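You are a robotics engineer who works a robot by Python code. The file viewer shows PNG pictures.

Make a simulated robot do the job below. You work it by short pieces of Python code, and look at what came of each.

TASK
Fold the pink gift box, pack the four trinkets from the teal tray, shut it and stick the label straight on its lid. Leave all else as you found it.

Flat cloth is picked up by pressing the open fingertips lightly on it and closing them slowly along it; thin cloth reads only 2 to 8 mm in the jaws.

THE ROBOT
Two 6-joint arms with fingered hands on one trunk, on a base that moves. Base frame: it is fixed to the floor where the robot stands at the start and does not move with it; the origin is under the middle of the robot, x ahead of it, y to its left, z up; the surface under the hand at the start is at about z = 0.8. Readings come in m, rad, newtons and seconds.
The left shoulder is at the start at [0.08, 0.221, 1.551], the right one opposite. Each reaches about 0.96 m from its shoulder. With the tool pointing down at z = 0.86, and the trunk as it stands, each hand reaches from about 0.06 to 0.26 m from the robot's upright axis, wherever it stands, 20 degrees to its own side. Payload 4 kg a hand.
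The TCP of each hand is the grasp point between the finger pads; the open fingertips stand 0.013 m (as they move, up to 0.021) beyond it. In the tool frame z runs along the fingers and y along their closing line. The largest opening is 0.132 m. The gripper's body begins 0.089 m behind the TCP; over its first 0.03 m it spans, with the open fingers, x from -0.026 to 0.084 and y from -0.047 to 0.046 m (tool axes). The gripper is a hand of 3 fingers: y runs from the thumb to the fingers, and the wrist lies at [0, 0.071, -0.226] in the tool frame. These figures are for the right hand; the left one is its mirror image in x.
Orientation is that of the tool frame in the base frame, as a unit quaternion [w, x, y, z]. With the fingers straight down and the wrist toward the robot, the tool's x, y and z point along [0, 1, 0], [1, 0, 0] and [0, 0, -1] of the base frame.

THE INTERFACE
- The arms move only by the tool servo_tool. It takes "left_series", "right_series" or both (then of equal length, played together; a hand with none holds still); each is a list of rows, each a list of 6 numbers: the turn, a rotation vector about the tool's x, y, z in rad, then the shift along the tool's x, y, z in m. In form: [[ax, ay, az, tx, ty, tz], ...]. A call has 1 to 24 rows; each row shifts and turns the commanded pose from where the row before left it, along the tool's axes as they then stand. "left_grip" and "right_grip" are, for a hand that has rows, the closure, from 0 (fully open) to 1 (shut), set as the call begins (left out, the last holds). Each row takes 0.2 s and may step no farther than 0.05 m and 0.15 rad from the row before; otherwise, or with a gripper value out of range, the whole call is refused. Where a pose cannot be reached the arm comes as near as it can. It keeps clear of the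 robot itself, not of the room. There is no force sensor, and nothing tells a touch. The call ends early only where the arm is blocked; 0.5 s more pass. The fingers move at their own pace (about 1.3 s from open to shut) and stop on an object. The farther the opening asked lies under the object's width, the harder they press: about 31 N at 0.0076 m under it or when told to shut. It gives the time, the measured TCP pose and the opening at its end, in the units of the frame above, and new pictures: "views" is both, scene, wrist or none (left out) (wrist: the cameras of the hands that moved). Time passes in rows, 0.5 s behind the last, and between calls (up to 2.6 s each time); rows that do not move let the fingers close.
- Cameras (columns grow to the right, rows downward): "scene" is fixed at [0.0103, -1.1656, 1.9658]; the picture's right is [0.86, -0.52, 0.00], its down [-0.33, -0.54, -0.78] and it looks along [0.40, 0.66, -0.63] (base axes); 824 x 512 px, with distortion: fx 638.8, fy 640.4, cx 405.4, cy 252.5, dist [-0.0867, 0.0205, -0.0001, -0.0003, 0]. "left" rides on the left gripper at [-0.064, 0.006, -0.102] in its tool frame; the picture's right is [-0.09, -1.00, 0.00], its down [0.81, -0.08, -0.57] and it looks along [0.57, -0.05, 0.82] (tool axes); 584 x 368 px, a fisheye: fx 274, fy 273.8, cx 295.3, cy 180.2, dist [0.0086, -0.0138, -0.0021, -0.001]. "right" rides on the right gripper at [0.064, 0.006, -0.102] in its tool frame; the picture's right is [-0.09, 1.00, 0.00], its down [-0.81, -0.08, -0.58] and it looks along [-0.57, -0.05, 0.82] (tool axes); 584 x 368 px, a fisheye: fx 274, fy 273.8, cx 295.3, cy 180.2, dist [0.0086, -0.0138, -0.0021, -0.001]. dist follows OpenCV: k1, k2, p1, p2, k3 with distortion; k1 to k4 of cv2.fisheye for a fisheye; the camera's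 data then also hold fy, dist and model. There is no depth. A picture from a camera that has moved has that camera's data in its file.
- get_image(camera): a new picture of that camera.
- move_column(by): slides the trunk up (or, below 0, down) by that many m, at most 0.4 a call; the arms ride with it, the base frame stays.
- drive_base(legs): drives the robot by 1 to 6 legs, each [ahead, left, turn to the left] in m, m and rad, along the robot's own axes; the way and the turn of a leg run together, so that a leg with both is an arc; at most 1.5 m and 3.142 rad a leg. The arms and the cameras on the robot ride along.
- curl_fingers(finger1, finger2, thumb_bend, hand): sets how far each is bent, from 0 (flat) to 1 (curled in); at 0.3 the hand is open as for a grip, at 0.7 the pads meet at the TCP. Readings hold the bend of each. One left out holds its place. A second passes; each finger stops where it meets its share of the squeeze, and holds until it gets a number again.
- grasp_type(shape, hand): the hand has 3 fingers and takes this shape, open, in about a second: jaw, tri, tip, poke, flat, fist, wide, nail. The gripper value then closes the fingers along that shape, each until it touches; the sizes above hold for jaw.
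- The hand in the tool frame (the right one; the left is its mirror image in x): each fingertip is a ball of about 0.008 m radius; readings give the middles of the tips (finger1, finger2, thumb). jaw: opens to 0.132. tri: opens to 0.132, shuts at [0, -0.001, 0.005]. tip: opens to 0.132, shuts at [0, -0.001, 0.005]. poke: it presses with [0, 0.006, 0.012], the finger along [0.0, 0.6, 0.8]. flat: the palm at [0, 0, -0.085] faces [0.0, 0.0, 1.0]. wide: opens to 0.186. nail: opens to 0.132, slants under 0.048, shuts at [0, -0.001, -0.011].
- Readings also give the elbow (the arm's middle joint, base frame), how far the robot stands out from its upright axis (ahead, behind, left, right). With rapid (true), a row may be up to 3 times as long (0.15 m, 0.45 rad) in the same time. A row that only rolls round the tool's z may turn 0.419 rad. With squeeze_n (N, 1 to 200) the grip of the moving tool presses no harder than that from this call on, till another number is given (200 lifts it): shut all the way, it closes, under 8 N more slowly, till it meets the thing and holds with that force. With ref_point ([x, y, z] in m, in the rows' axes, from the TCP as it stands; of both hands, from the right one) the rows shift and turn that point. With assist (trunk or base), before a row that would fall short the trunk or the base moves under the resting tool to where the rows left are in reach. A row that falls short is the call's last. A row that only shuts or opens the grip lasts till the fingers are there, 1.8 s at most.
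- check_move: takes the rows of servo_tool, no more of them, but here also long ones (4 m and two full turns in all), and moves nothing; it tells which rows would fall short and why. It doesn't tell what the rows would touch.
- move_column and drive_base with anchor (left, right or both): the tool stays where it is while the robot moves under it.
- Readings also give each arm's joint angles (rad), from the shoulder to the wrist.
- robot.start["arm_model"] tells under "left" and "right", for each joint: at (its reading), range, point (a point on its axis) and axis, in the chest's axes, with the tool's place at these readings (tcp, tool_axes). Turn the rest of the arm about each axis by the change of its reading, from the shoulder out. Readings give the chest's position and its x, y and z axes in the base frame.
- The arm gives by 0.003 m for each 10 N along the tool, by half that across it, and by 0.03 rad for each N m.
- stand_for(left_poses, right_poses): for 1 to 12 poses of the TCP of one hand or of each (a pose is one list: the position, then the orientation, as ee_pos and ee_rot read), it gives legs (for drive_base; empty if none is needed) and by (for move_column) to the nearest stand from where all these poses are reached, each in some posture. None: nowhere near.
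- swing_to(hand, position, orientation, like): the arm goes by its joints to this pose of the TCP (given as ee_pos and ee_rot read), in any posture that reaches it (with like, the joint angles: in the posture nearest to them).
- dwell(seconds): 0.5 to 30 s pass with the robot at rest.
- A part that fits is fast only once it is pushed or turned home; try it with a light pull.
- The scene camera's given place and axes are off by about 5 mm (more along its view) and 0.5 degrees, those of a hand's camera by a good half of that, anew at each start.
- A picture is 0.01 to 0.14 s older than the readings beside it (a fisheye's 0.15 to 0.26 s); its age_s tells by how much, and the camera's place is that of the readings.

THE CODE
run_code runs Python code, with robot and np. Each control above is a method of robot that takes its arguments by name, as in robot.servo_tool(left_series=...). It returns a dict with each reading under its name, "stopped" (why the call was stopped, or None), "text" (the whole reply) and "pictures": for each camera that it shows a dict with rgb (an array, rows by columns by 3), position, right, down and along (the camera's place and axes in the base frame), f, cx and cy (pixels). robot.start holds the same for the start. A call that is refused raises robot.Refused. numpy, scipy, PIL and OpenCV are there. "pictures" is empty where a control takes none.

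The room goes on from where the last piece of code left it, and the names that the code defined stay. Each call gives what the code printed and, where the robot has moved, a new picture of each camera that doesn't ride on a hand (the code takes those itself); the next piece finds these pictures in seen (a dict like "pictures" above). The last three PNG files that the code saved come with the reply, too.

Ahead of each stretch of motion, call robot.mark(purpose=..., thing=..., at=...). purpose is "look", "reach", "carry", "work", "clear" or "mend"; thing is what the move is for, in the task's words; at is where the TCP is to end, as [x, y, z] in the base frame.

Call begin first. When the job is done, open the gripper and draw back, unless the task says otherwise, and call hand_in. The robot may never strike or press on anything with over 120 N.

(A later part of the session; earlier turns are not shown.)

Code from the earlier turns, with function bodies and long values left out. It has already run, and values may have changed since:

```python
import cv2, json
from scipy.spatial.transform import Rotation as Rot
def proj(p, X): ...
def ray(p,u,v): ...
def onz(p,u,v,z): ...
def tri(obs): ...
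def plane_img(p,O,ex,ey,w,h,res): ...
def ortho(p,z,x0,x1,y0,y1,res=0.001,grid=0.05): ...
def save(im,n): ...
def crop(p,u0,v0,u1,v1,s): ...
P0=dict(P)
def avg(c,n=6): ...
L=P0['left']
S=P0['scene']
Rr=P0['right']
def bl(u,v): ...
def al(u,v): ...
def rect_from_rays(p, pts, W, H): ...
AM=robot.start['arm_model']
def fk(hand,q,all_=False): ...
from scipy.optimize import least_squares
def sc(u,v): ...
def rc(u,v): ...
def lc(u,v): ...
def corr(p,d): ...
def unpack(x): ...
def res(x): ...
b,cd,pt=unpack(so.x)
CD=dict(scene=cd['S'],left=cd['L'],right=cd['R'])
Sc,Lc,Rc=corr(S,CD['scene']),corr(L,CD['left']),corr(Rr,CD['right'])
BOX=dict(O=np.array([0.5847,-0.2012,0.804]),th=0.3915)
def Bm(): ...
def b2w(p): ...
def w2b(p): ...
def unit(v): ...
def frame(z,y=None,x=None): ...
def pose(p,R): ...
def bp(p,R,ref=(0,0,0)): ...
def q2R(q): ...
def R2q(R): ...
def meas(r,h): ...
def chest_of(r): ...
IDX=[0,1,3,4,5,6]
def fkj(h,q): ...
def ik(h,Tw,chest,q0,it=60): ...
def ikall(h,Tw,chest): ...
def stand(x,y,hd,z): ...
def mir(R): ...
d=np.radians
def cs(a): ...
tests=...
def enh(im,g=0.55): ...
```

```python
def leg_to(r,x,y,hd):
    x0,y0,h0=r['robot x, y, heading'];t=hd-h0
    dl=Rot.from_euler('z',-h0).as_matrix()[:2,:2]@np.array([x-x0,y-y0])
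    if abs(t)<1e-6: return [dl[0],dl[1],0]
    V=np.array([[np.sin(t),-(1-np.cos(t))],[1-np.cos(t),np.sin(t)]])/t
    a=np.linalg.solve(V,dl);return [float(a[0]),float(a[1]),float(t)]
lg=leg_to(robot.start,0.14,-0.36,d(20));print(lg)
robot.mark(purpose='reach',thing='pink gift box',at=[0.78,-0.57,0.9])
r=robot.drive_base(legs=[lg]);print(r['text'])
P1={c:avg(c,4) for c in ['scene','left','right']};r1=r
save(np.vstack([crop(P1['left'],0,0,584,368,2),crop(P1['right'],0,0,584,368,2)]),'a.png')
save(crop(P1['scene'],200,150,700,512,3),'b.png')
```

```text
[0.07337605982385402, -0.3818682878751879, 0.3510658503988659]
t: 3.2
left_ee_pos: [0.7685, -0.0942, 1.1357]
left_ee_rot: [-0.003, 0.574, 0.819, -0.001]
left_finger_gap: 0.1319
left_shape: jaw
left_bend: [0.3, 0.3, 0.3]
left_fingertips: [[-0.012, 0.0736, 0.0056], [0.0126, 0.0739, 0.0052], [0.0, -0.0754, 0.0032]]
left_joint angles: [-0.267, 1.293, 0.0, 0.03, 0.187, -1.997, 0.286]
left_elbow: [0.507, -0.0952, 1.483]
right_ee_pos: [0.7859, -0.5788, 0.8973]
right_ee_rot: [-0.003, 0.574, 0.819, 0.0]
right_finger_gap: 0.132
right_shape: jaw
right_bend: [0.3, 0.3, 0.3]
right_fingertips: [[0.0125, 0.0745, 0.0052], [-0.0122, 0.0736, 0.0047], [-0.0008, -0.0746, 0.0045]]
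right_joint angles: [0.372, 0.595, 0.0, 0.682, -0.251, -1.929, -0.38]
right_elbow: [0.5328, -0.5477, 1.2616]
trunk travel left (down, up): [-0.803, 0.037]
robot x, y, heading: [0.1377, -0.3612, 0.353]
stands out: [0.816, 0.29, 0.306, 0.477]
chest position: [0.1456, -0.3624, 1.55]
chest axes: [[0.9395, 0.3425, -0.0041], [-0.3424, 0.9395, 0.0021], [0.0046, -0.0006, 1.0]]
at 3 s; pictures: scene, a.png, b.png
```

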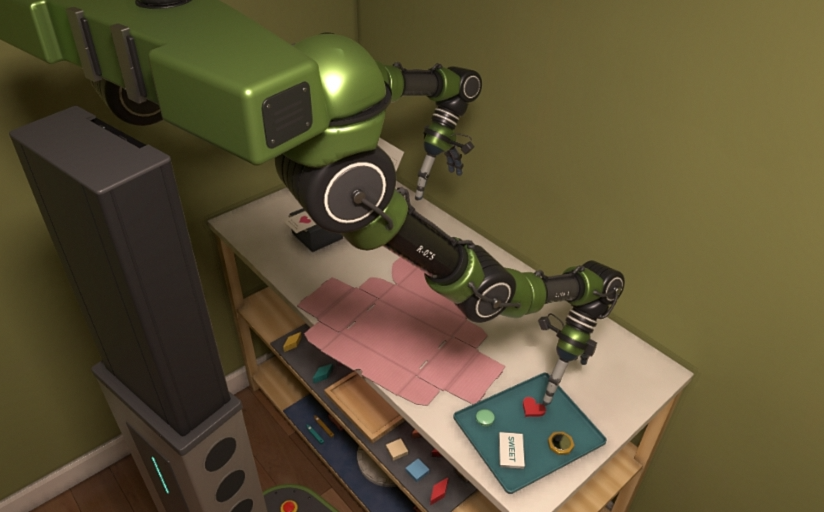

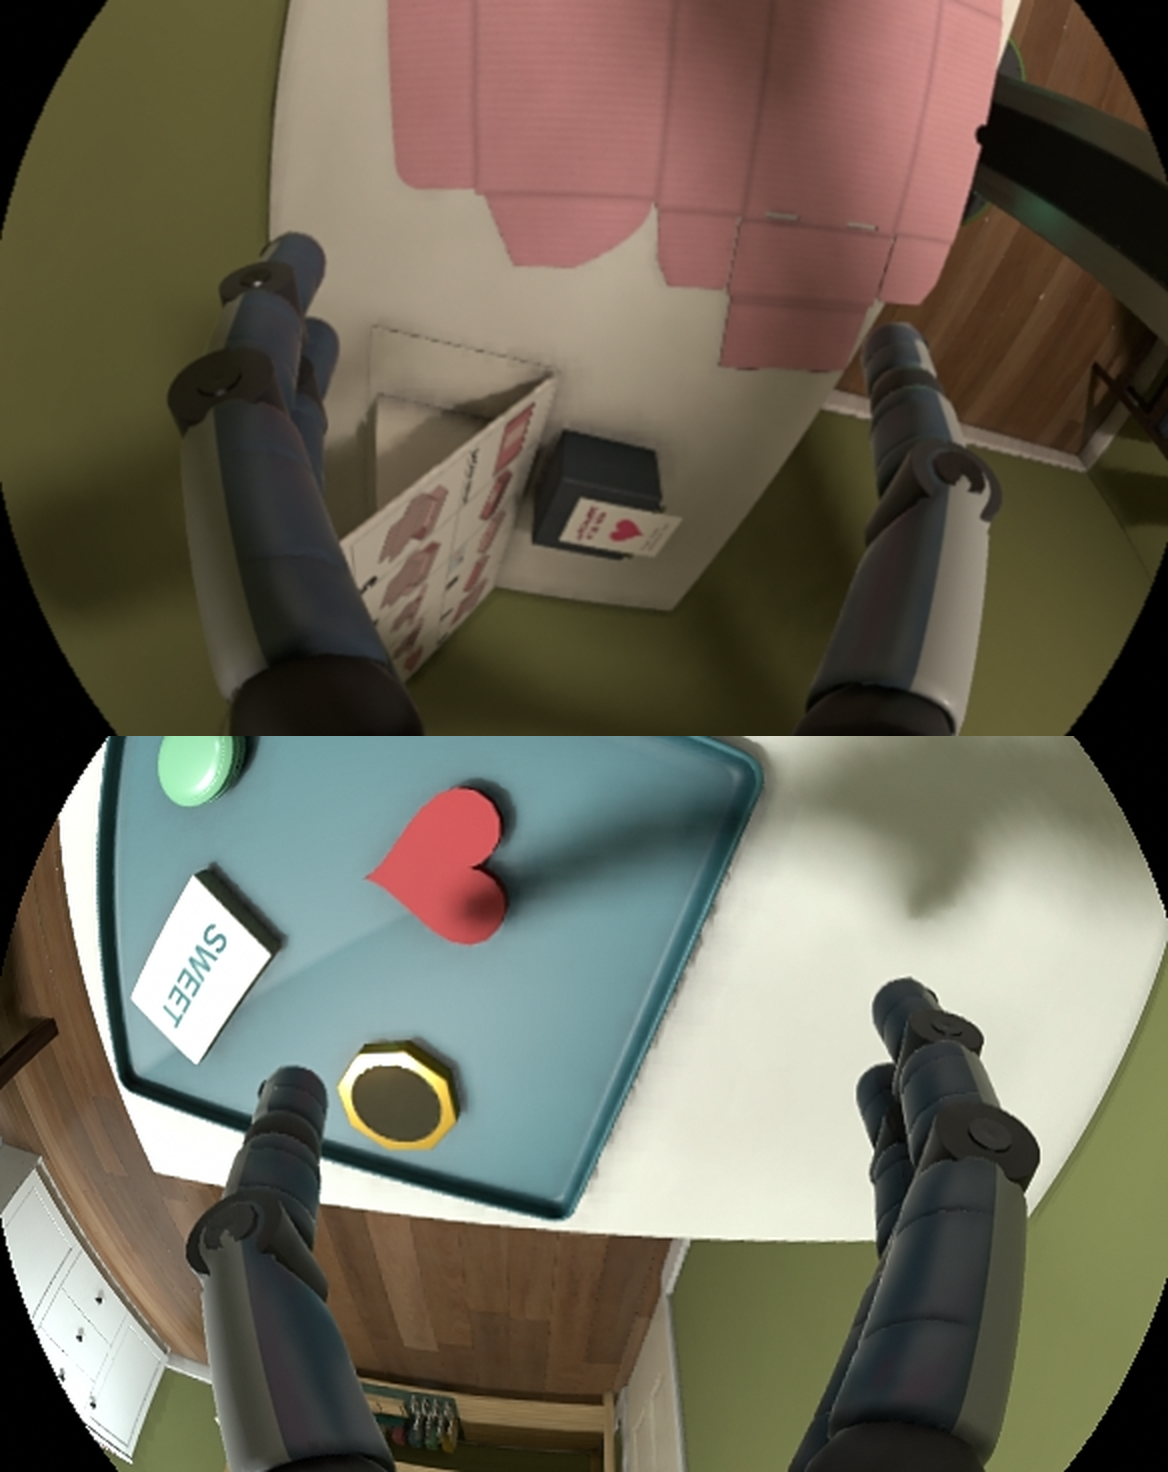

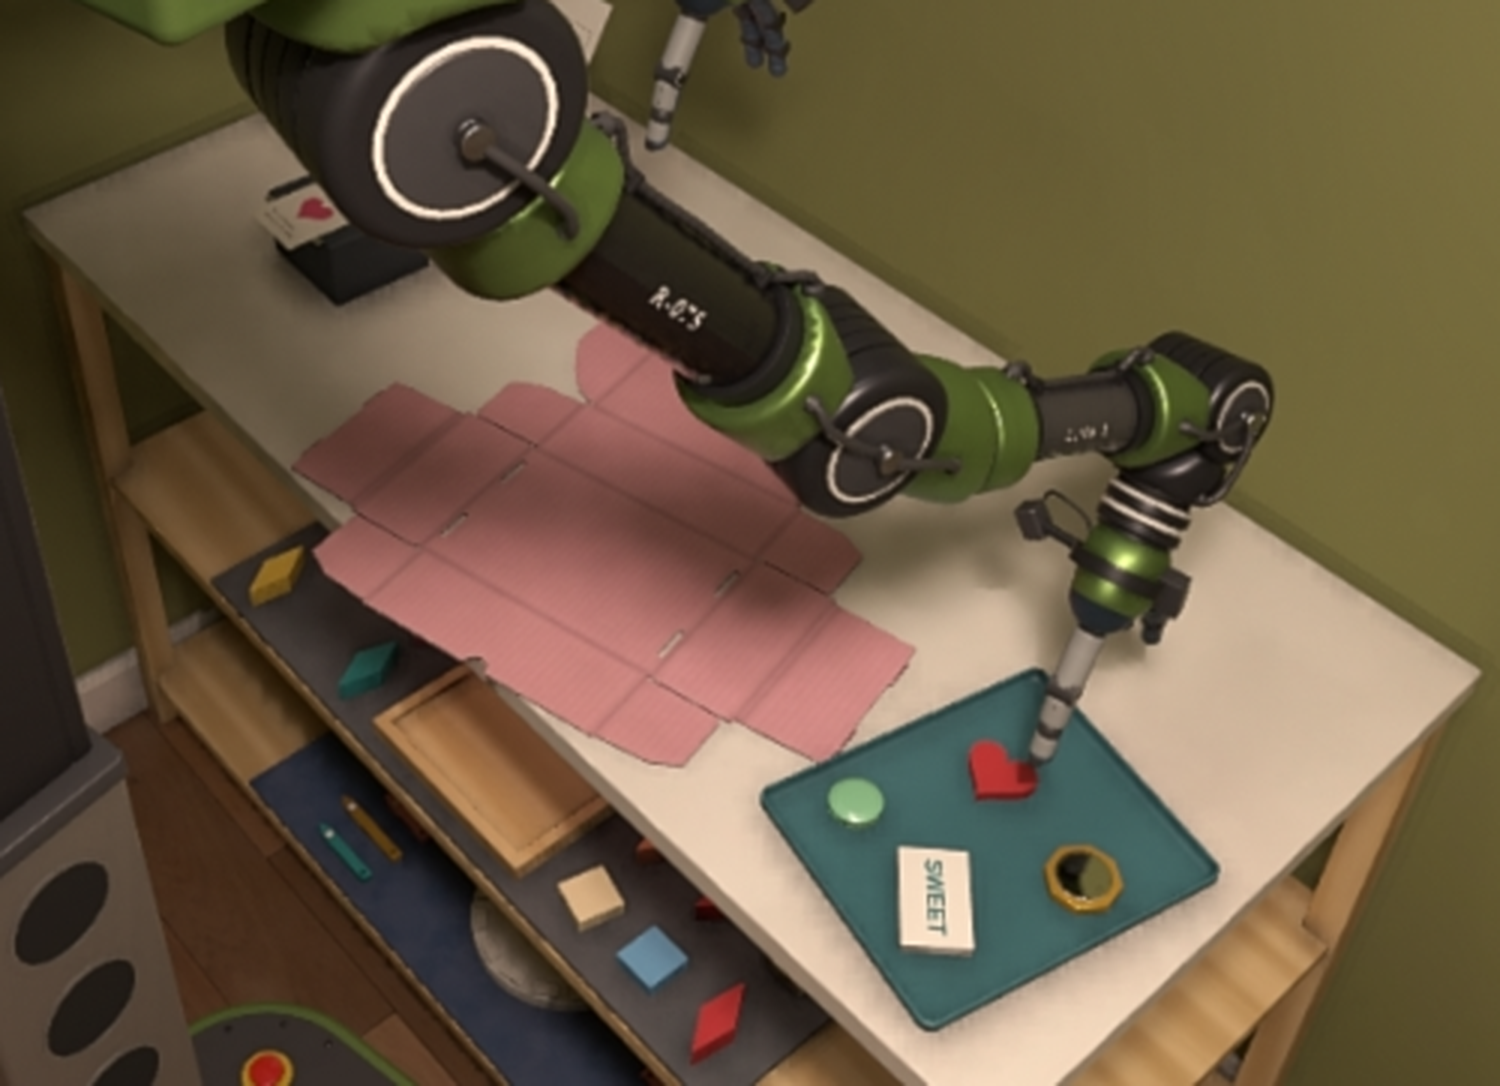

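```python
def bortho(p,w,u0,u1,v0,v1,res=0.0005,grid=0.02,gam=1):
    B=Bm()
    im=plane_img(p,b2w([u0,v1,w]),B[:,0],-B[:,1],u1-u0,v1-v0,res).copy()
    if gam!=1: im=enh(im,gam)
    if grid:
        ov=im.copy()
        for v in np.arange(np.ceil(v0/grid)*grid,v1,grid):
            rr=int(round((v1-v)/res));cv2.line(ov,(0,rr),(im.shape[1],rr),(0,0,255),1)
            for I in (im,ov): cv2.putText(I,'%d'%round(v*1000),(2,rr-2),0,0.4,(0,255,255),1)
        for u in np.arange(np.ceil(u0/grid)*grid,u1,grid):
            c=int(round((u-u0)/res));cv2.line(ov,(c,0),(c,im.shape[0]),(0,0,255),1)
            for I in (im,ov): cv2.putText(I,'%d'%round(u*1000),(c+2,12),0,0.35,(0,255,255),1)
        im=cv2.addWeighted(im,0.88,ov,0.12,0)
    return im
def C(p,c): return corr(p,CD[c])
save(bortho(C(P1['left'],'left'),0.002,-0.3,0.1,-0.18,0.4,0.0004),'a.png')
save(bortho(C(P1['scene'],'scene'),0.002,-0.3,0.3,-0.18,0.25,0.0004),'b.png')
save(bortho(C(P0['right'],'right'),0.002,0.08,0.3,-0.18,0.12,0.00025,0.01),'c.png')
```

```text
at 3 s; pictures: a.png, b.png, c.png
```

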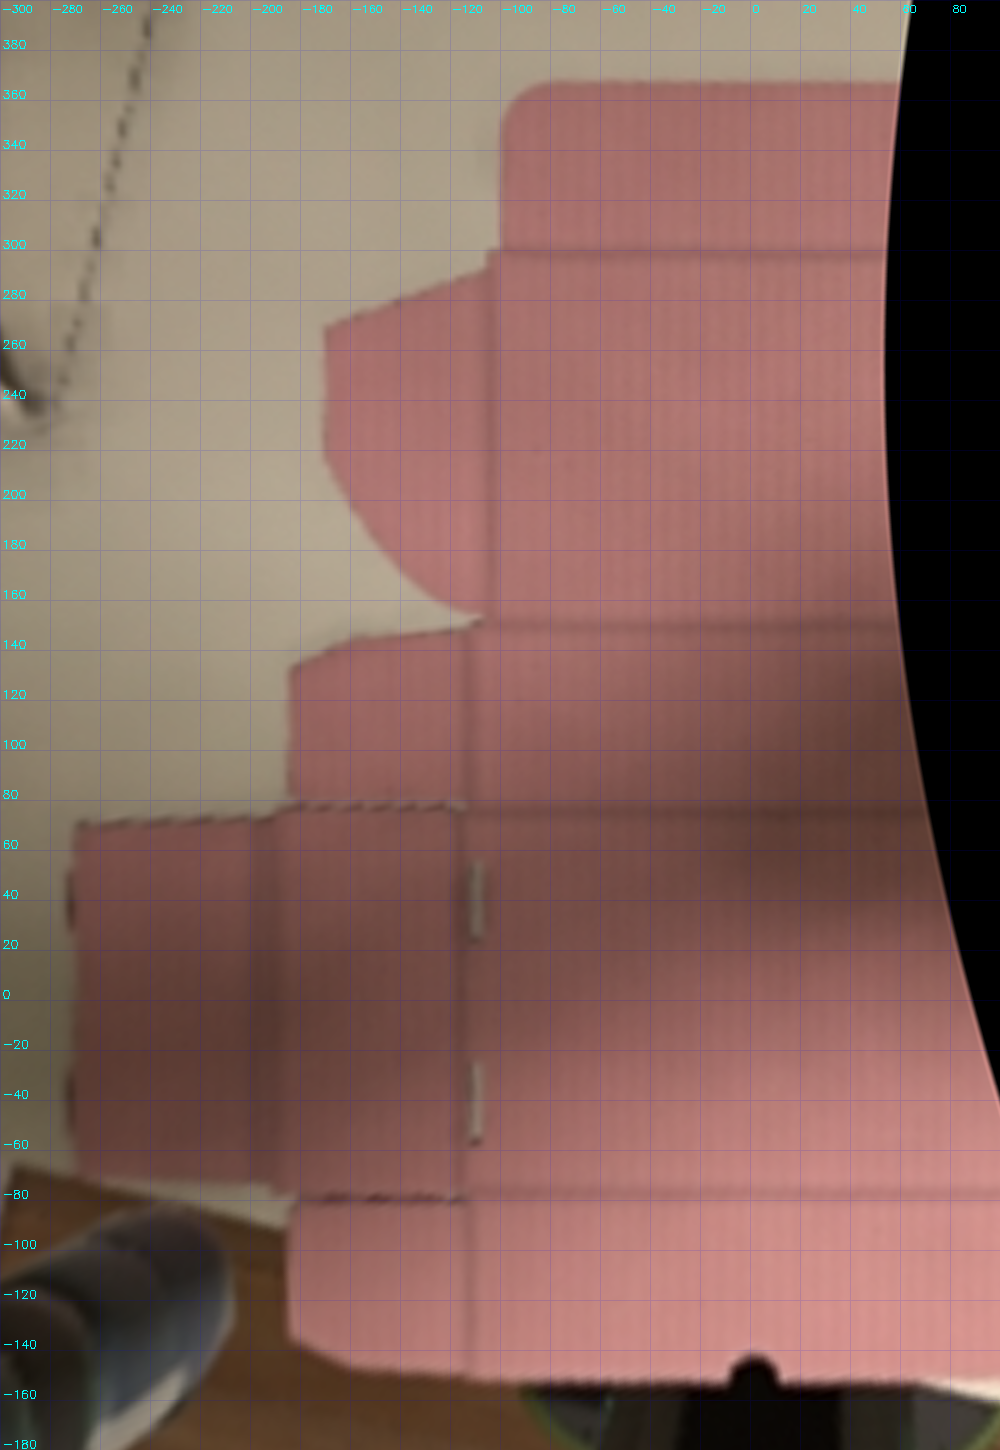

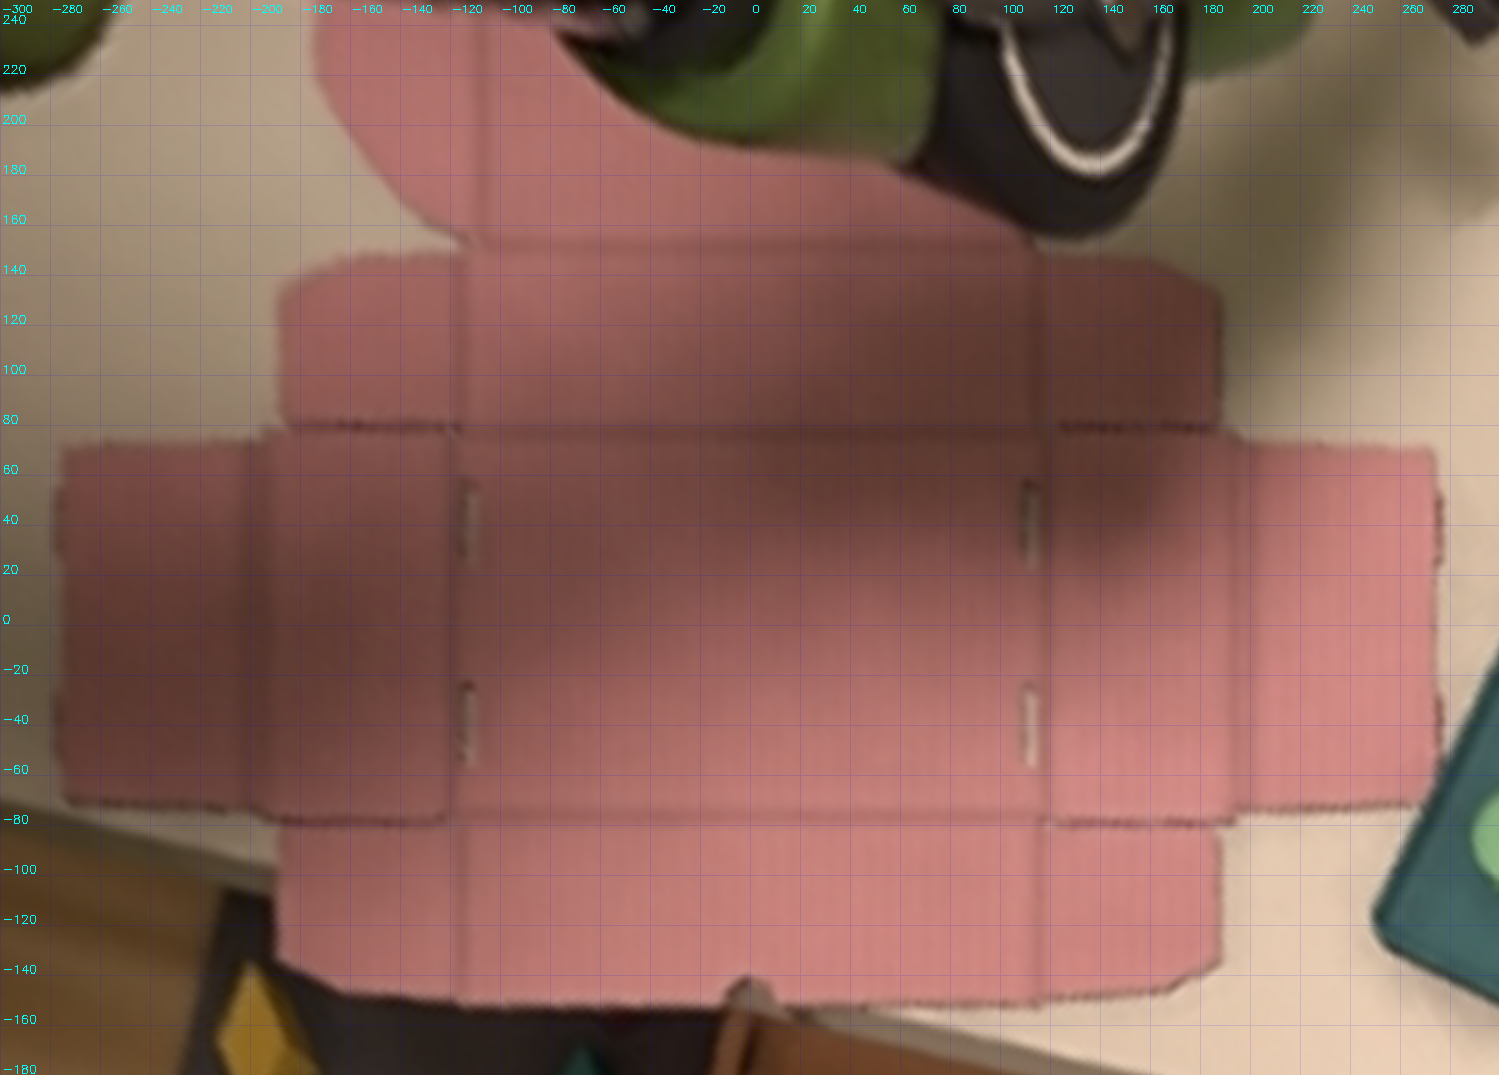

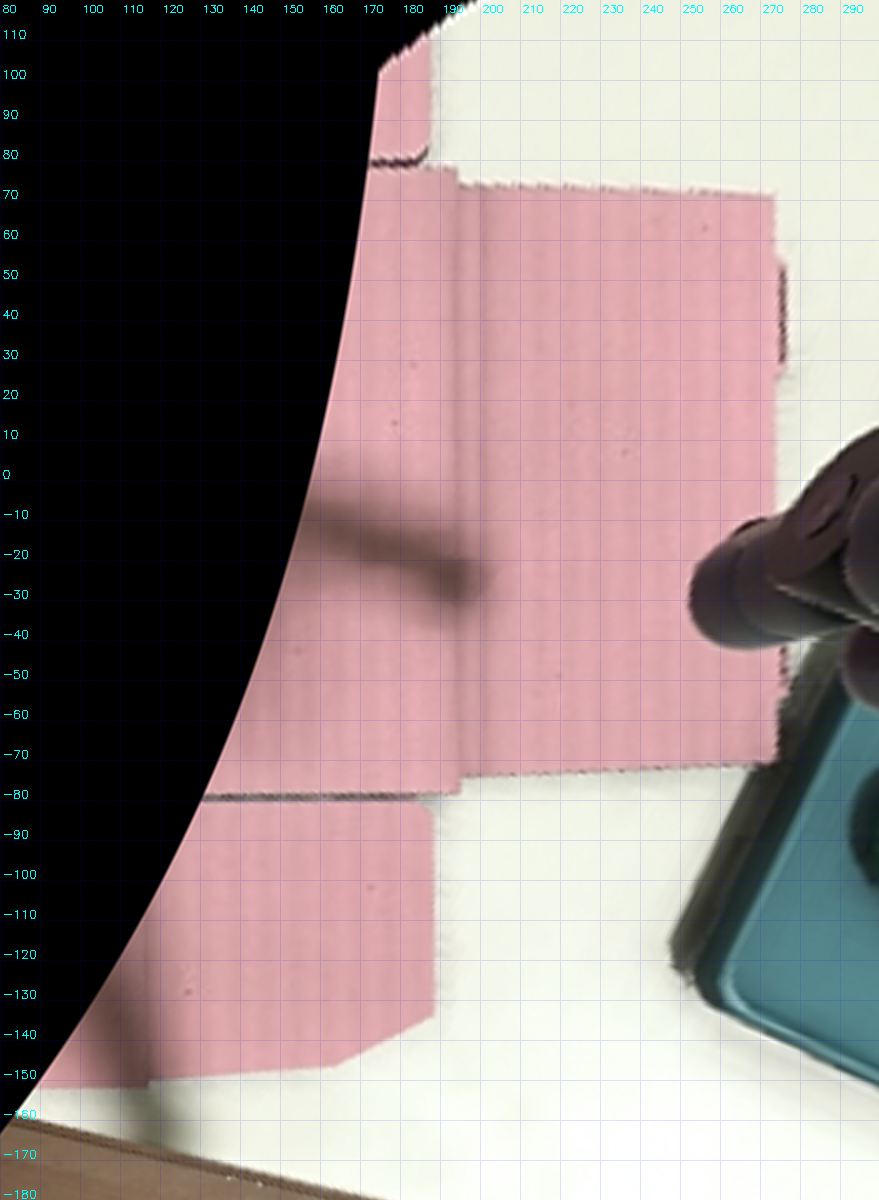

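```python
G=dict(a=.1180,ae=.1150,b=.0775,H=.0745,s1=.1935,s2=.2005,ie=.2730,ee=.1865,al=.1070,lid=.3000,tk=.3670,we=.1725,at=.1025)
def panels(G=G):
    g=type('g',(),G);b=g.b;t=b+g.H;Pn={}
    Pn['base']=(None,None,[(-g.a,-b),(g.a,-b),(g.a,b),(-g.a,b)])
    Pn['F']=('base',((0,-b),(-1,0)),[(-g.ae,-b),(g.ae,-b),(g.ae,-t),(-g.ae,-t)])
    Pn['B']=('base',((0,b),(1,0)),[(-g.ae,b),(g.ae,b),(g.ae,t),(-g.ae,t)])
    Pn['lid']=('B',((0,t),(1,0)),[(-g.al,t),(g.al,t),(g.al,g.lid),(-g.al,g.lid)])
    Pn['tuck']=('lid',((0,g.lid),(1,0)),[(-g.at,g.lid),(g.at,g.lid),(g.at,g.tk-.02),(g.at-.006,g.tk-.006),(g.at-.02,g.tk),(-g.at+.02,g.tk),(-g.at+.006,g.tk-.006),(-g.at,g.tk-.02)])
    for s,n in((1,'R'),(-1,'L')):
        for f,m in((-1,'F'),(1,'B')):
            Pn['e'+m+n]=(m,((s*g.ae,0),(0,-s)),[(s*g.ae,f*(b+.002)),(s*(g.ee-.003),f*(b+.002)),(s*g.ee,f*(b+.005)),(s*g.ee,f*(t-.0185)),(s*(g.ee-.0245),f*(t-.006)),(s*g.ae,f*(t-.002))])
        Pn['o'+n]=('base',((s*g.a,0),(0,-s)),[(s*g.a,-b),(s*g.s1,-b),(s*g.s1,b),(s*g.a,b)])
        Pn['s'+n]=('o'+n,((s*g.s1,0),(0,-s)),[(s*g.s1,-b+.0035),(s*g.s2,-b+.0035),(s*g.s2,b-.0035),(s*g.s1,b-.0035)])
        Pn['i'+n]=('s'+n,((s*g.s2,0),(0,-s)),[(s*g.s2,-b+.0035),(s*g.ie,-b+.007),(s*g.ie,b-.007),(s*g.s2,b-.0035)])
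        Pn['w'+n]=('lid',((s*g.al,0),(0,-s)),[(s*g.al,t+.002),(s*(g.al+.016),t+.005),(s*(g.al+.035),t+.02),(s*(g.al+.05),t+.039),(s*g.we,.2165),(s*g.we,.2695),(s*g.al,g.lid-.007)])
    return Pn
def boxT(ang,G=G):
    Pn=panels(G);Ts={}
    for n,(par,h,poly) in Pn.items():
        if par is None: Ts[n]=np.eye(4);continue
        p=np.r_[h[0],0.];R=Rot.from_rotvec(np.r_[h[1],0.]*d(ang.get(n,0))).as_matrix()
        Ts[n]=Ts[par]@pose(p-R@p,R)
    return Pn,Ts
def boxpolys(ang,G=G):
    Pn,Ts=boxT(ang,G)
    return {n:np.array([(Ts[n]@np.r_[q,0,1])[:3] for q in Pn[n][2]]) for n in Pn}
def pp(n,q,ang):
    return (boxT(ang)[1][n]@np.r_[q[0],q[1],q[2] if len(q)>2 else 0,1])[:3]
def overlay(p,ang,s=2.5,roi=None,gam=1,col=(0,255,0),only=None):
    h,w=p['rgb'].shape[:2];roi=roi or (0,0,w,h)
    im=crop(p,*roi,s)
    if gam!=1: im=enh(im,gam)
    for n,V in boxpolys(ang).items():
        if only is not None and n not in only: continue
        for i in range(len(V)):
            X=np.linspace(V[i],V[(i+1)%len(V)],12);m=proj(p,b2w(X))
            if (m<-9e3).any(): continue
            m=(m-roi[:2]+0.5)*s-0.5
            cv2.polylines(im,[(m*8).astype(np.int32)],False,col,1,cv2.LINE_AA,3)
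    return im
from scipy.ndimage import map_coordinates
def pinkness(p):
    f=p['rgb'].astype(float)+4;return (f[...,0]-f[...,1])/(f[...,0]+f[...,1])
OUT=[('F',2),('tuck',1),('tuck',4),('tuck',7)]+[(n+s,i) for s in 'LR' for n,i in [('eF',2),('eF',3),('eF',4),('eB',2),('eB',3),('eB',4),('i',0),('i',2),('w',4),('w',5)]]+[('iL',1),('iR',1)]
views=[(P0['scene'],'scene'),(P1['scene'],'scene'),(P0['left'],'left'),(P1['left'],'left'),(P0['right'],'right')]
def edge_obs():
    V=boxpolys({});E=[]
    for vi,(p,c) in enumerate(views):
        pk=pinkness(p);pc=C(p,c);lum=p['rgb'].astype(float).mean(2)
        for n,i in OUT:
            A,B_=V[n][i],V[n][(i+1)%len(V[n])];Ln=np.linalg.norm(B_-A);cen=V[n].mean(0)
            for t in np.linspace(0.2,0.8,max(2,int(Ln/0.015))):
                X=A+t*(B_-A)
                if n=='F' and abs(X[0])<.02: continue
                if n in('iL','iR') and i==1 and .018<abs(X[1])<.062: continue
                m=proj(pc,b2w([X,X+0.002*unit(B_-A),cen]))
                if not(6<m[0,0]<pk.shape[1]-6 and 6<m[0,1]<pk.shape[0]-6): continue
                tg=unit(m[1]-m[0]);nr=np.array([-tg[1],tg[0]])
                if nr@(m[0]-m[2])<0:nr=-nr
                ss=np.linspace(-5,5,41);q=m[0]+ss[:,None]*nr
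                f=map_coordinates(pk,[q[:,1],q[:,0]],order=1)
                col=np.stack([map_coordinates(p['rgb'][...,k].astype(float),[q[:,1],q[:,0]],order=1) for k in range(3)],1)
                ci,co=col[:6].mean(0),col[-6:].mean(0)
                if f[:6].mean()<0.09 or ci[2]<0.85*ci[1] or np.linalg.norm(ci-co)<25 or (f[-6:].mean()>0.09 and co[2]>0.85*co[1]) or ci[0]<90: continue
                g=(col-ci)@(co-ci)/np.sum((co-ci)**2)
                if np.abs(np.diff(g)).sum()>1.5: continue
                s0=5-np.trapezoid(np.clip(g,0,1),ss)
                E.append((vi,n,i,t,m[0]+s0*nr,nr))
    return E
BOX['O'][2]=0.8065
gk=['ae','b','H','ie','ee','tk','we','at'];ak=['F','B','lid','oL','oR','iL','iR','wL','wR','tuck']
G0=dict(G)
def fitall(E,angsig):
    def rs(x):
        BOX['O']=x[:3].copy();BOX['th']=x[3];Gx=dict(G0);Gx.update({k:G0[k]+x[22+i] for i,k in enumerate(gk)})
        V=boxpolys(dict(zip(ak,x[22+len(gk):])),Gx);cdx={c:x[4+6*i:10+6*i] for i,c in enumerate(['scene','left','right'])}
        out=[]
        for vi,(p,c) in enumerate(views):
            Es=[e for e in E if e[0]==vi]
            X=np.array([V[n][i]+t*(V[n][(i+1)%len(V[n])]-V[n][i]) for _,n,i,t,_,_ in Es])
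            m=proj(corr(p,cdx[c]),b2w(X))
            out+=list(np.sum((m-np.array([e[4] for e in Es]))*np.array([e[5] for e in Es]),1)/0.5)
        out+=list(cdx['scene'][:3]/0.008)+list(cdx['scene'][3:]/0.005)
        for c in ['left','right']: out+=list(cdx[c][:3]/0.004)+list(cdx[c][3:]/0.002)
        out+=list(x[22:22+len(gk)]/0.002)+list(x[22+len(gk):]/angsig)
        return np.array(out)
    x0=np.r_[BOX['O'],BOX['th'],CD['scene'],CD['left'],CD['right'],np.zeros(len(gk)+len(ak))]
    so=least_squares(rs,x0,loss='soft_l1',x_scale='jac');rs(so.x);x=so.x
    sd=np.sqrt(np.diag(np.linalg.inv(so.jac.T@so.jac)))
    print(len(E),'rms',np.std(so.fun[:len(E)])*.5,x[:4],sd[:4]);print(x[4:22].reshape(3,6));print({k:round(G0[k]+x[22+i],4) for i,k in enumerate(gk)});print(dict(zip(ak,x[22+len(gk):].round(1))),sd[22+len(gk):].round(1))
    return x
E=edge_obs();print([sum(e[0]==i for e in E) for i in range(5)])
x=fitall(E,3);x=fitall(E,0.05)
for i,c in enumerate(['scene','left','right']): CD[c]=x[4+6*i:10+6*i]
G.update({k:G0[k]+x[22+i] for i,k in enumerate(gk)})
save(overlay(C(P1['left'],'left'),{},4,(170,0,530,210)),'a.png')
save(overlay(C(P1['scene'],'scene'),{},6,(280,240,520,420)),'b.png')
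```

```text
[55, 35, 30, 53, 18]
191 rms 0.37826697541341375 [ 0.5923 -0.1983  0.8059  0.3877] [0.0019 0.0017 0.0025 0.003 ]
[[ 0.0071  0.0127  0.0014  0.0026 -0.0046  0.0146]
 [-0.0034 -0.0114  0.003  -0.0025 -0.0004 -0.0027]
 [ 0.0017  0.0007  0.0017  0.0053 -0.0056 -0.0001]]
{'ae': np.float64(0.1148), 'b': np.float64(0.0783), 'H': np.float64(0.0735), 'ie': np.float64(0.2731), 'ee': np.float64(0.1878), 'tk': np.float64(0.3669), 'we': np.float64(0.1733), 'at': np.float64(0.1031)}
{'F': np.float64(-0.1), 'B': np.float64(0.7), 'lid': np.float64(-0.4), 'oL': np.float64(-0.4), 'oR': np.float64(0.2), 'iL': np.float64(1.6), 'iR': np.float64(-0.1), 'wL': np.float64(0.6), 'wR': np.float64(0.4), 'tuck': np.float64(1.4)} [1.2 1.1 1.4 1.2 1.1 2.4 1.8 1.2 1.4 1.7]
191 rms 0.38028151498616997 [ 0.5916 -0.1982  0.8064  0.3872] [0.0017 0.0017 0.0023 0.003 ]
[[ 0.0036  0.012   0.0035  0.0035 -0.0098  0.0167]
 [-0.0036 -0.0103  0.0042 -0.0024 -0.0008 -0.0027]
 [ 0.0015  0.0005  0.0017  0.0045 -0.0057 -0.0001]]
{'ae': np.float64(0.1147), 'b': np.float64(0.0782), 'H': np.float64(0.0734), 'ie': np.float64(0.273), 'ee': np.float64(0.1875), 'tk': np.float64(0.3677), 'we': np.float64(0.1733), 'at': np.float64(0.103)}
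{'F': np.float64(0.0), 'B': np.float64(0.0), 'lid': np.float64(0.0), 'oL': np.float64(0.0), 'oR': np.float64(-0.0), 'iL': np.float64(0.0), 'iR': np.float64(-0.0), 'wL': np.float64(0.0), 'wR': np.float64(0.0), 'tuck': np.float64(0.0)} [0.  0.1 0.1 0.  0.  0.  0.  0.  0.  0.1]
at 3 s; pictures: a.png, b.png
```

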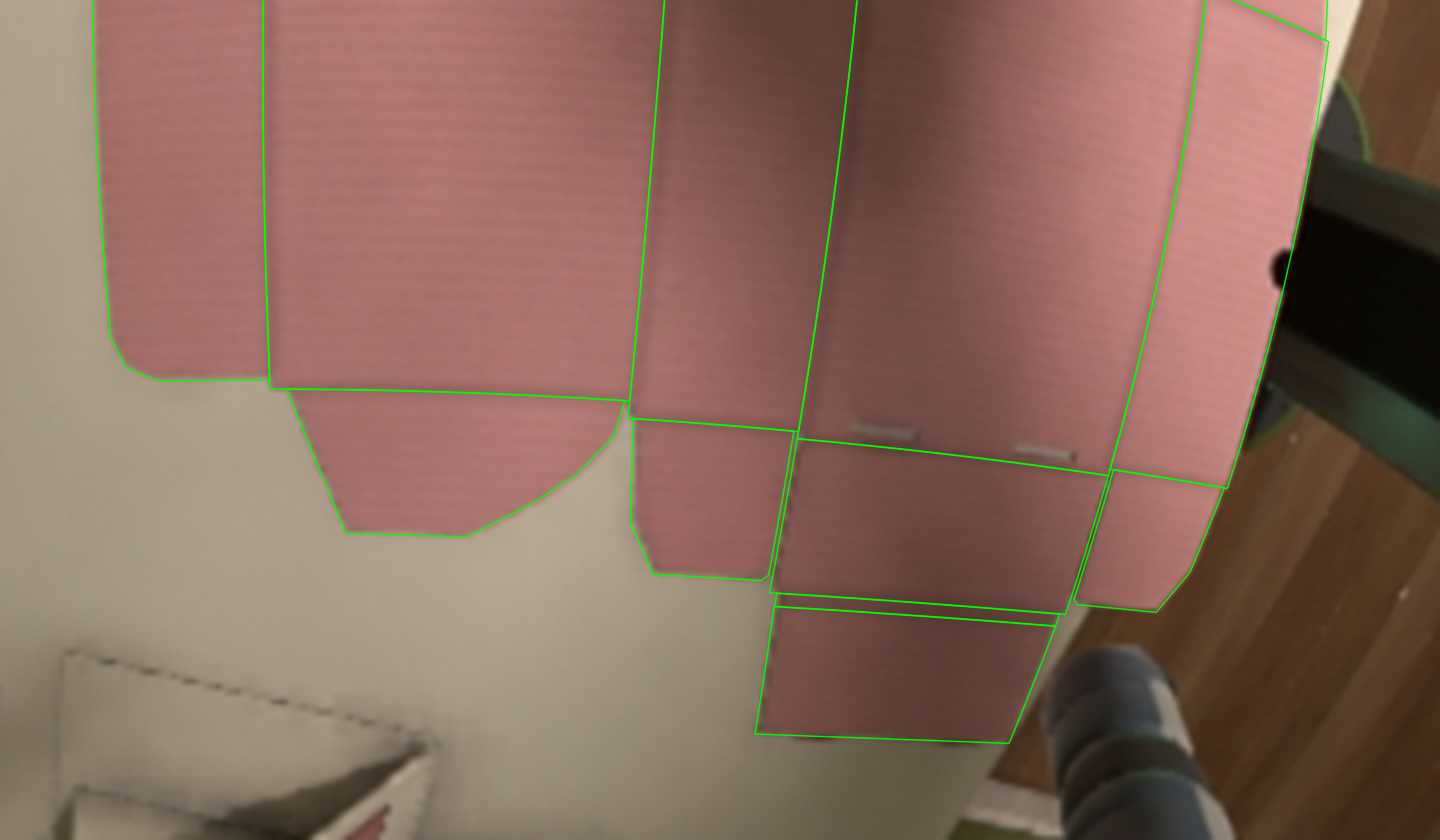

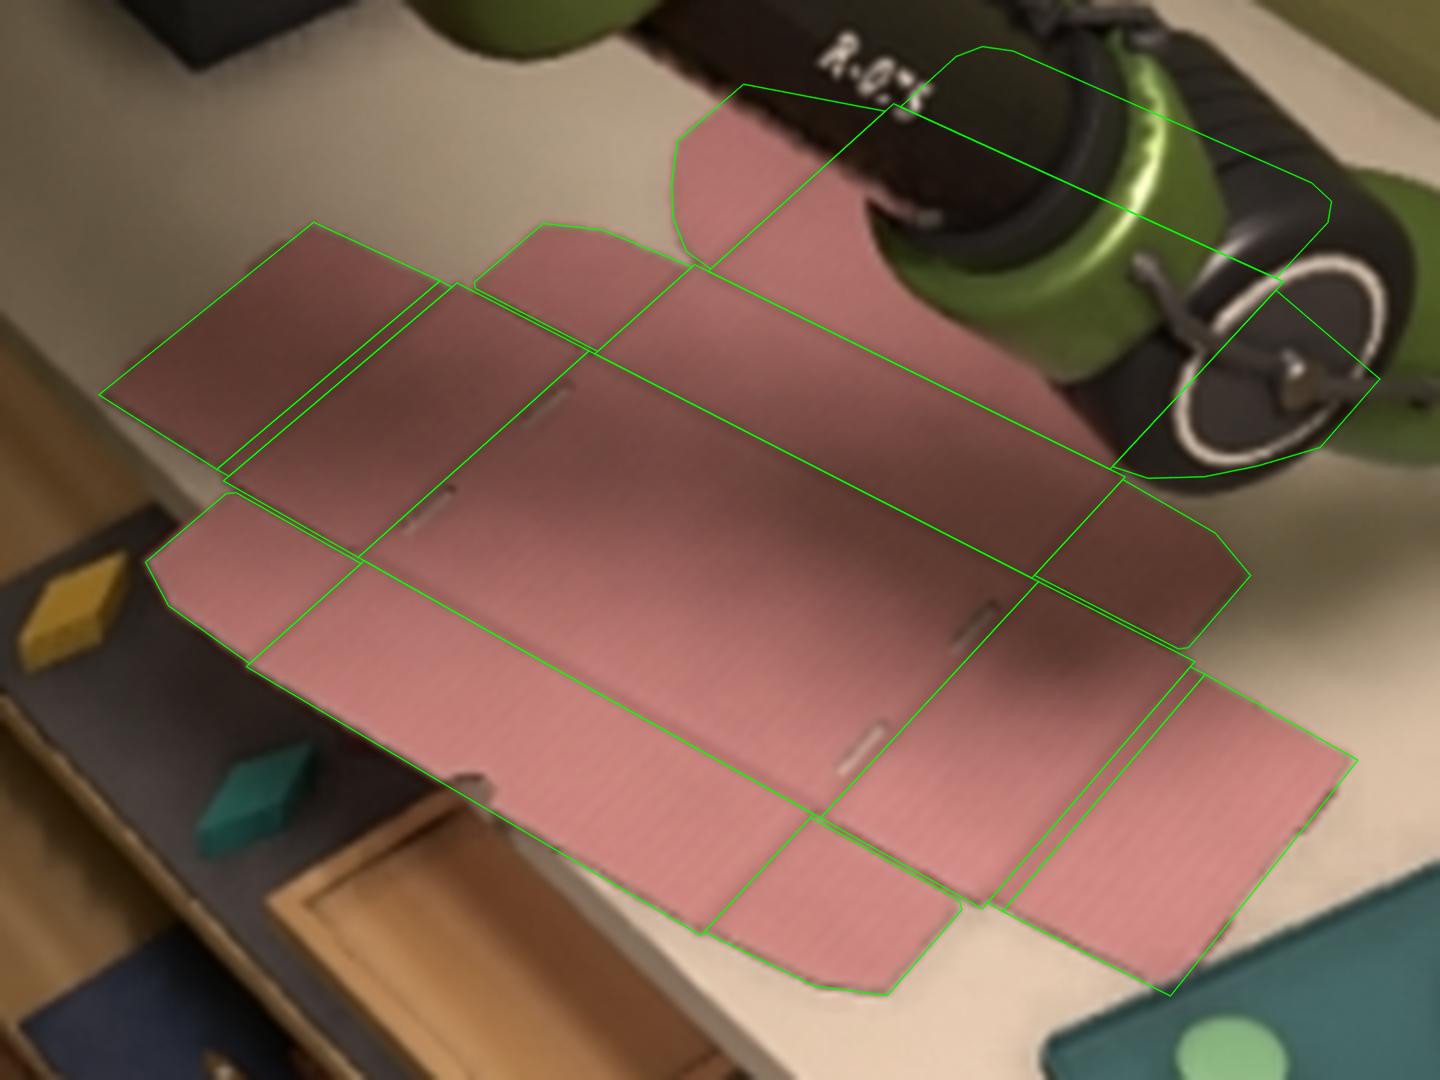

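```python
def sphere_outline(p,c,r,n=60):
    v=c-p['position'];D=np.linalg.norm(v);v=v/D
    e1=unit(np.cross(v,p['down']));e2=np.cross(v,e1);a=np.arcsin(r/D);t=np.linspace(0,2*np.pi,n)
    return proj(p,p['position']+np.cos(a)*v+np.sin(a)*(np.cos(t)[:,None]*e1+np.sin(t)[:,None]*e2))
def tipsw(r,h):
    T=meas(r,h);return np.array(r[h+'_fingertips'])@T[:3,:3].T+T[:3,3]
def tipov(p,r,h,roi,s,gam=0.6,rad=0.008):
    im=enh(crop(p,*roi,s),gam)
    for c in tipsw(r,h):
        m=(sphere_outline(p,c,rad)-roi[:2]+0.5)*s-0.5
        cv2.polylines(im,[(m*8).astype(np.int32)],False,(0,255,0),1,cv2.LINE_AA,3)
    return im
save(np.vstack([np.hstack([tipov(P1['right'],r1,'right',(115,150,185,220),10),tipov(P1['right'],r1,'right',(415,115,485,185),10)]),
 np.hstack([tipov(P1['left'],r1,'left',(110,110,180,180),10),tipov(P1['left'],r1,'left',(415,150,485,220),10)])]),'a.png')
save(np.hstack([tipov(Sc if 0 else C(P1['scene'],'scene'),r1,'right',(530,360,600,420),10,0.9),tipov(C(P1['scene'],'scene'),r1,'left',(405,150,475,210),10,0.9)]),'b.png')
for h in ('left','right'):
    for p,r in ((P0[h],robot.start),(P1[h],r1)):
        T=meas(r,h);print(h,np.linalg.inv(T)@np.r_[p['position'],1],T[:3,:3].T@p['along'],T[:3,:3].T@p['right'])
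```

```text
left [-0.0619  0.0073 -0.1017  1.    ] [ 0.5731 -0.0516  0.8178] [-0.0898 -0.9959  0.0001]
left [-0.0629  0.0059 -0.1009  1.    ] [ 0.5722 -0.0536  0.8184] [-0.0932 -0.9957 -0.0001]
right [ 0.0621  0.0052 -0.1025  1.    ] [-0.5708 -0.0531  0.8194] [-0.0929  0.9957 -0.0003]
right [ 0.0644  0.0034 -0.1019  1.    ] [-0.573  -0.0545  0.8177] [-0.0936  0.9956  0.0007]
at 3 s; pictures: a.png, b.png
```

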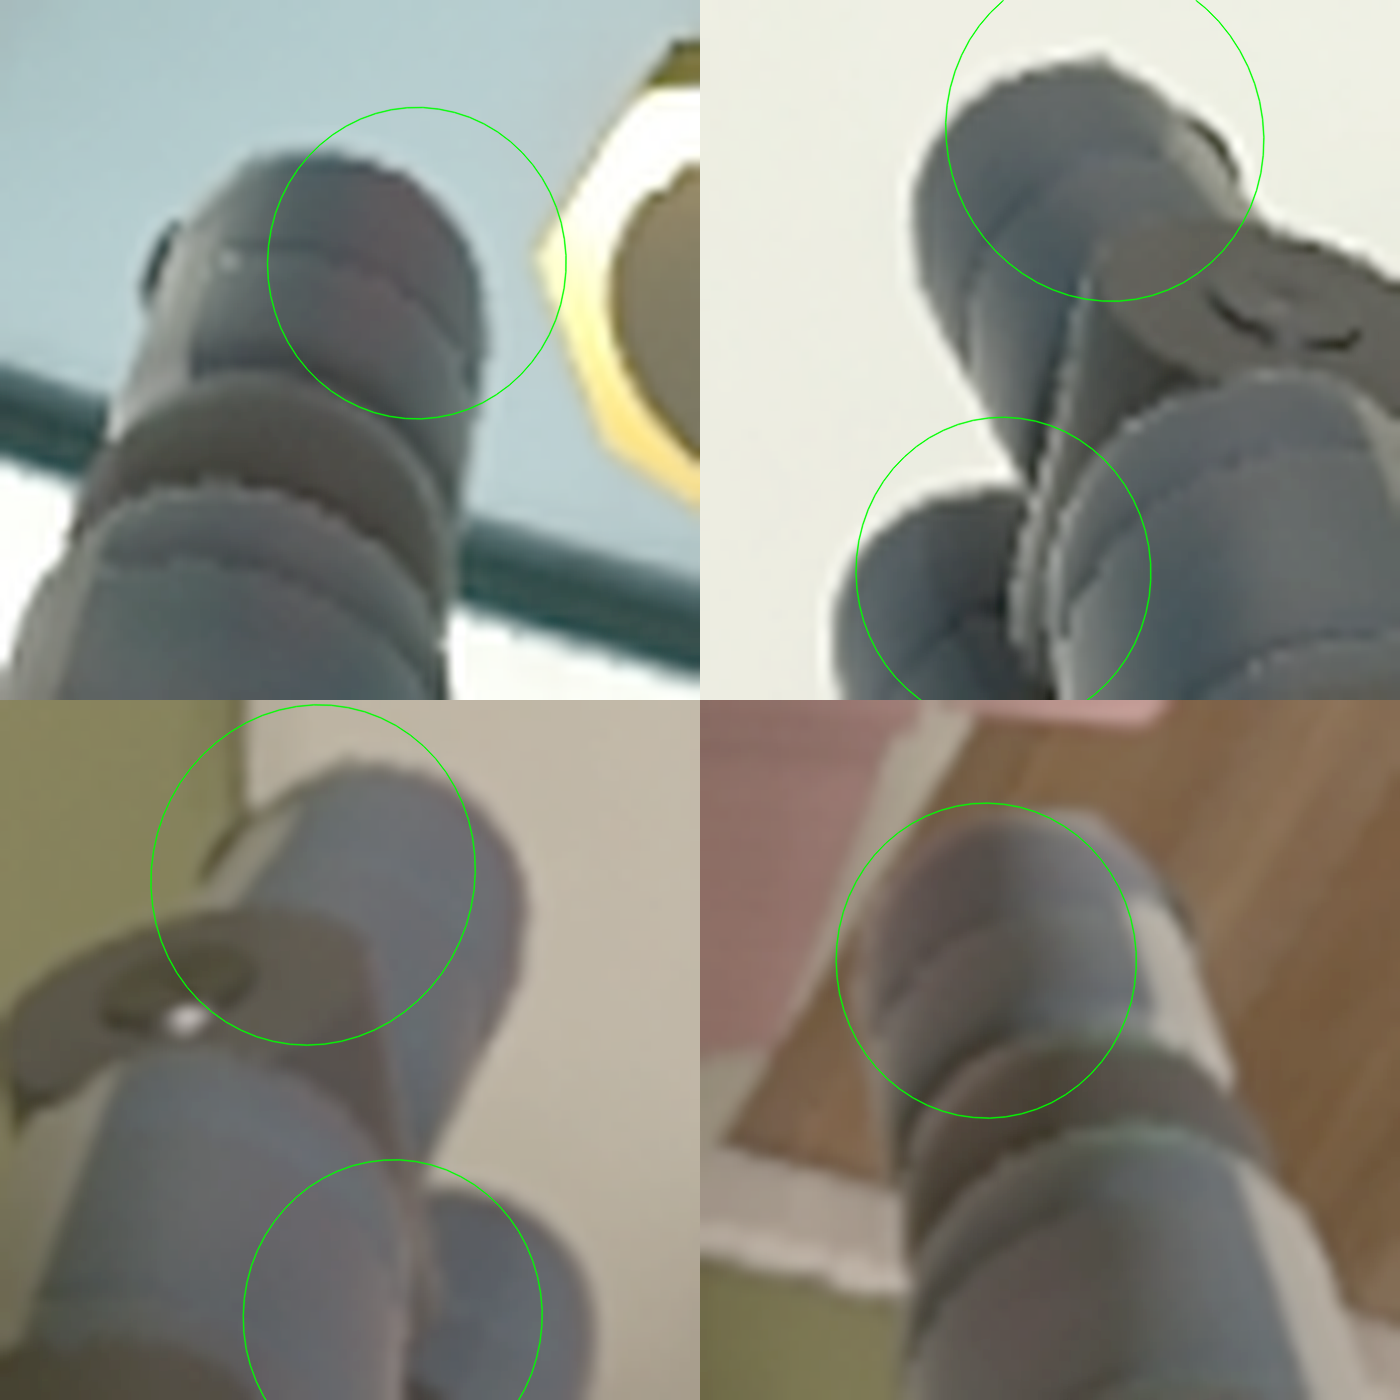

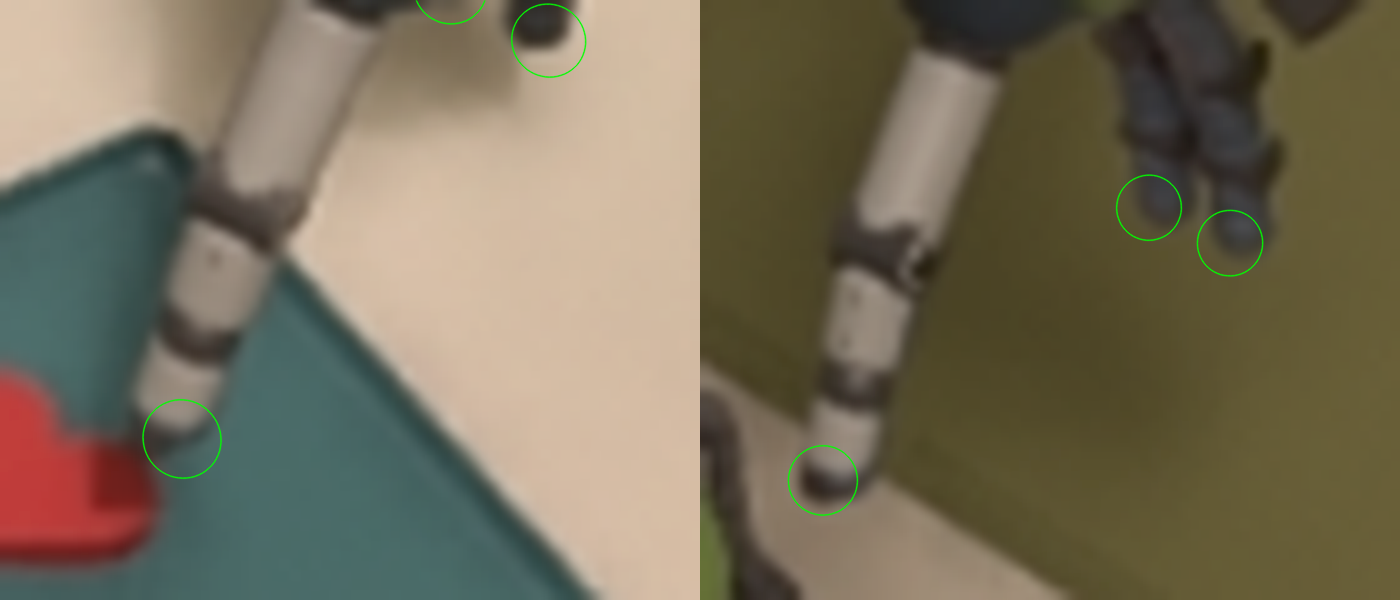

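```python
for i in range(3):
    r=robot.get_image(camera='right');p=r['pictures']['right']
    print({k:v for k,v in r.items() if k in('t','right_ee_pos','right_ee_rot','chest position','right_fingertips')},p['position'],p['along'])
print(r.keys());print(r['text'])
print(r1['right_ee_pos'],r1['right_ee_rot'],r1['right_joint angles'])
for h in ('left','right'):
  for rr in (robot.start,r1):
    print(h,(chest_of(rr)@fk(h,rr[h+'_joint angles']))[:3,3],rr[h+'_ee_pos'])
print(robot.check_move(right_series=[[0,0,0,0,0,-0.05],[0,0,0.5,0.05,0,0]]))
```

```text
{} [ 0.7676 -0.5175  0.9995] [ 0.1403 -0.5544 -0.8203]
{} [ 0.7676 -0.5175  0.9995] [ 0.1403 -0.5544 -0.8203]
{} [ 0.7676 -0.5175  0.9995] [ 0.1403 -0.5544 -0.8203]
dict_keys(['stopped', 'text', 'taken', 'pictures'])
taken
[0.7859, -0.5788, 0.8973] [-0.003, 0.574, 0.819, 0.0] [0.372, 0.595, 0.0, 0.682, -0.251, -1.929, -0.38]
left [0.6779 0.0382 1.1375] [0.682, 0.0351, 1.1354]
left [ 0.7631 -0.0944  1.1373] [0.7685, -0.0942, 1.1357]
right [ 0.5292 -0.4231  0.8988] [0.5327, -0.4228, 0.8974]
right [ 0.7814 -0.5788  0.8991] [0.7859, -0.5788, 0.8973]
{'stopped': None, 'text': 'right hand would fall short: row 1, 2 (row 1: joint 5 at its end (1 is at the shoulder); short by 0.029 m and 0.0 rad; no clear posture reaches the last pose from here; it does with the base 0.318 m ahead and -0.318 to the left; it does with the tool turned by [0.314, -0.419, 0.0] rad about the base axes; with assist the robot looks for a place from which the rows are in reach)\nright fingertips at the last pose, as now bent (base frame): [[0.841, -0.53, 0.944], [0.837, -0.553, 0.944], [0.692, -0.519, 0.946]]', 'right hand would fall short': 'row 1, 2 (row 1: joint 5 at its end (1 is at the shoulder); short by 0.029 m and 0.0 rad; no clear posture reaches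 the last pose from here; it does with the base 0.318 m ahead and -0.318 to the left; it does with the tool turned by [0.314, -0.419, 0.0] rad about the base axes; with assist the robot looks for a place from which the rows are in reach)', 'right fingertips at the last pose, as now bent (base frame)': [[0.841, -0.53, 0.944], [0.837, -0.553, 0.944], [0.692, -0.519, 0.946]], 'pictures': {}}
at 3 s; pictures: scene
```

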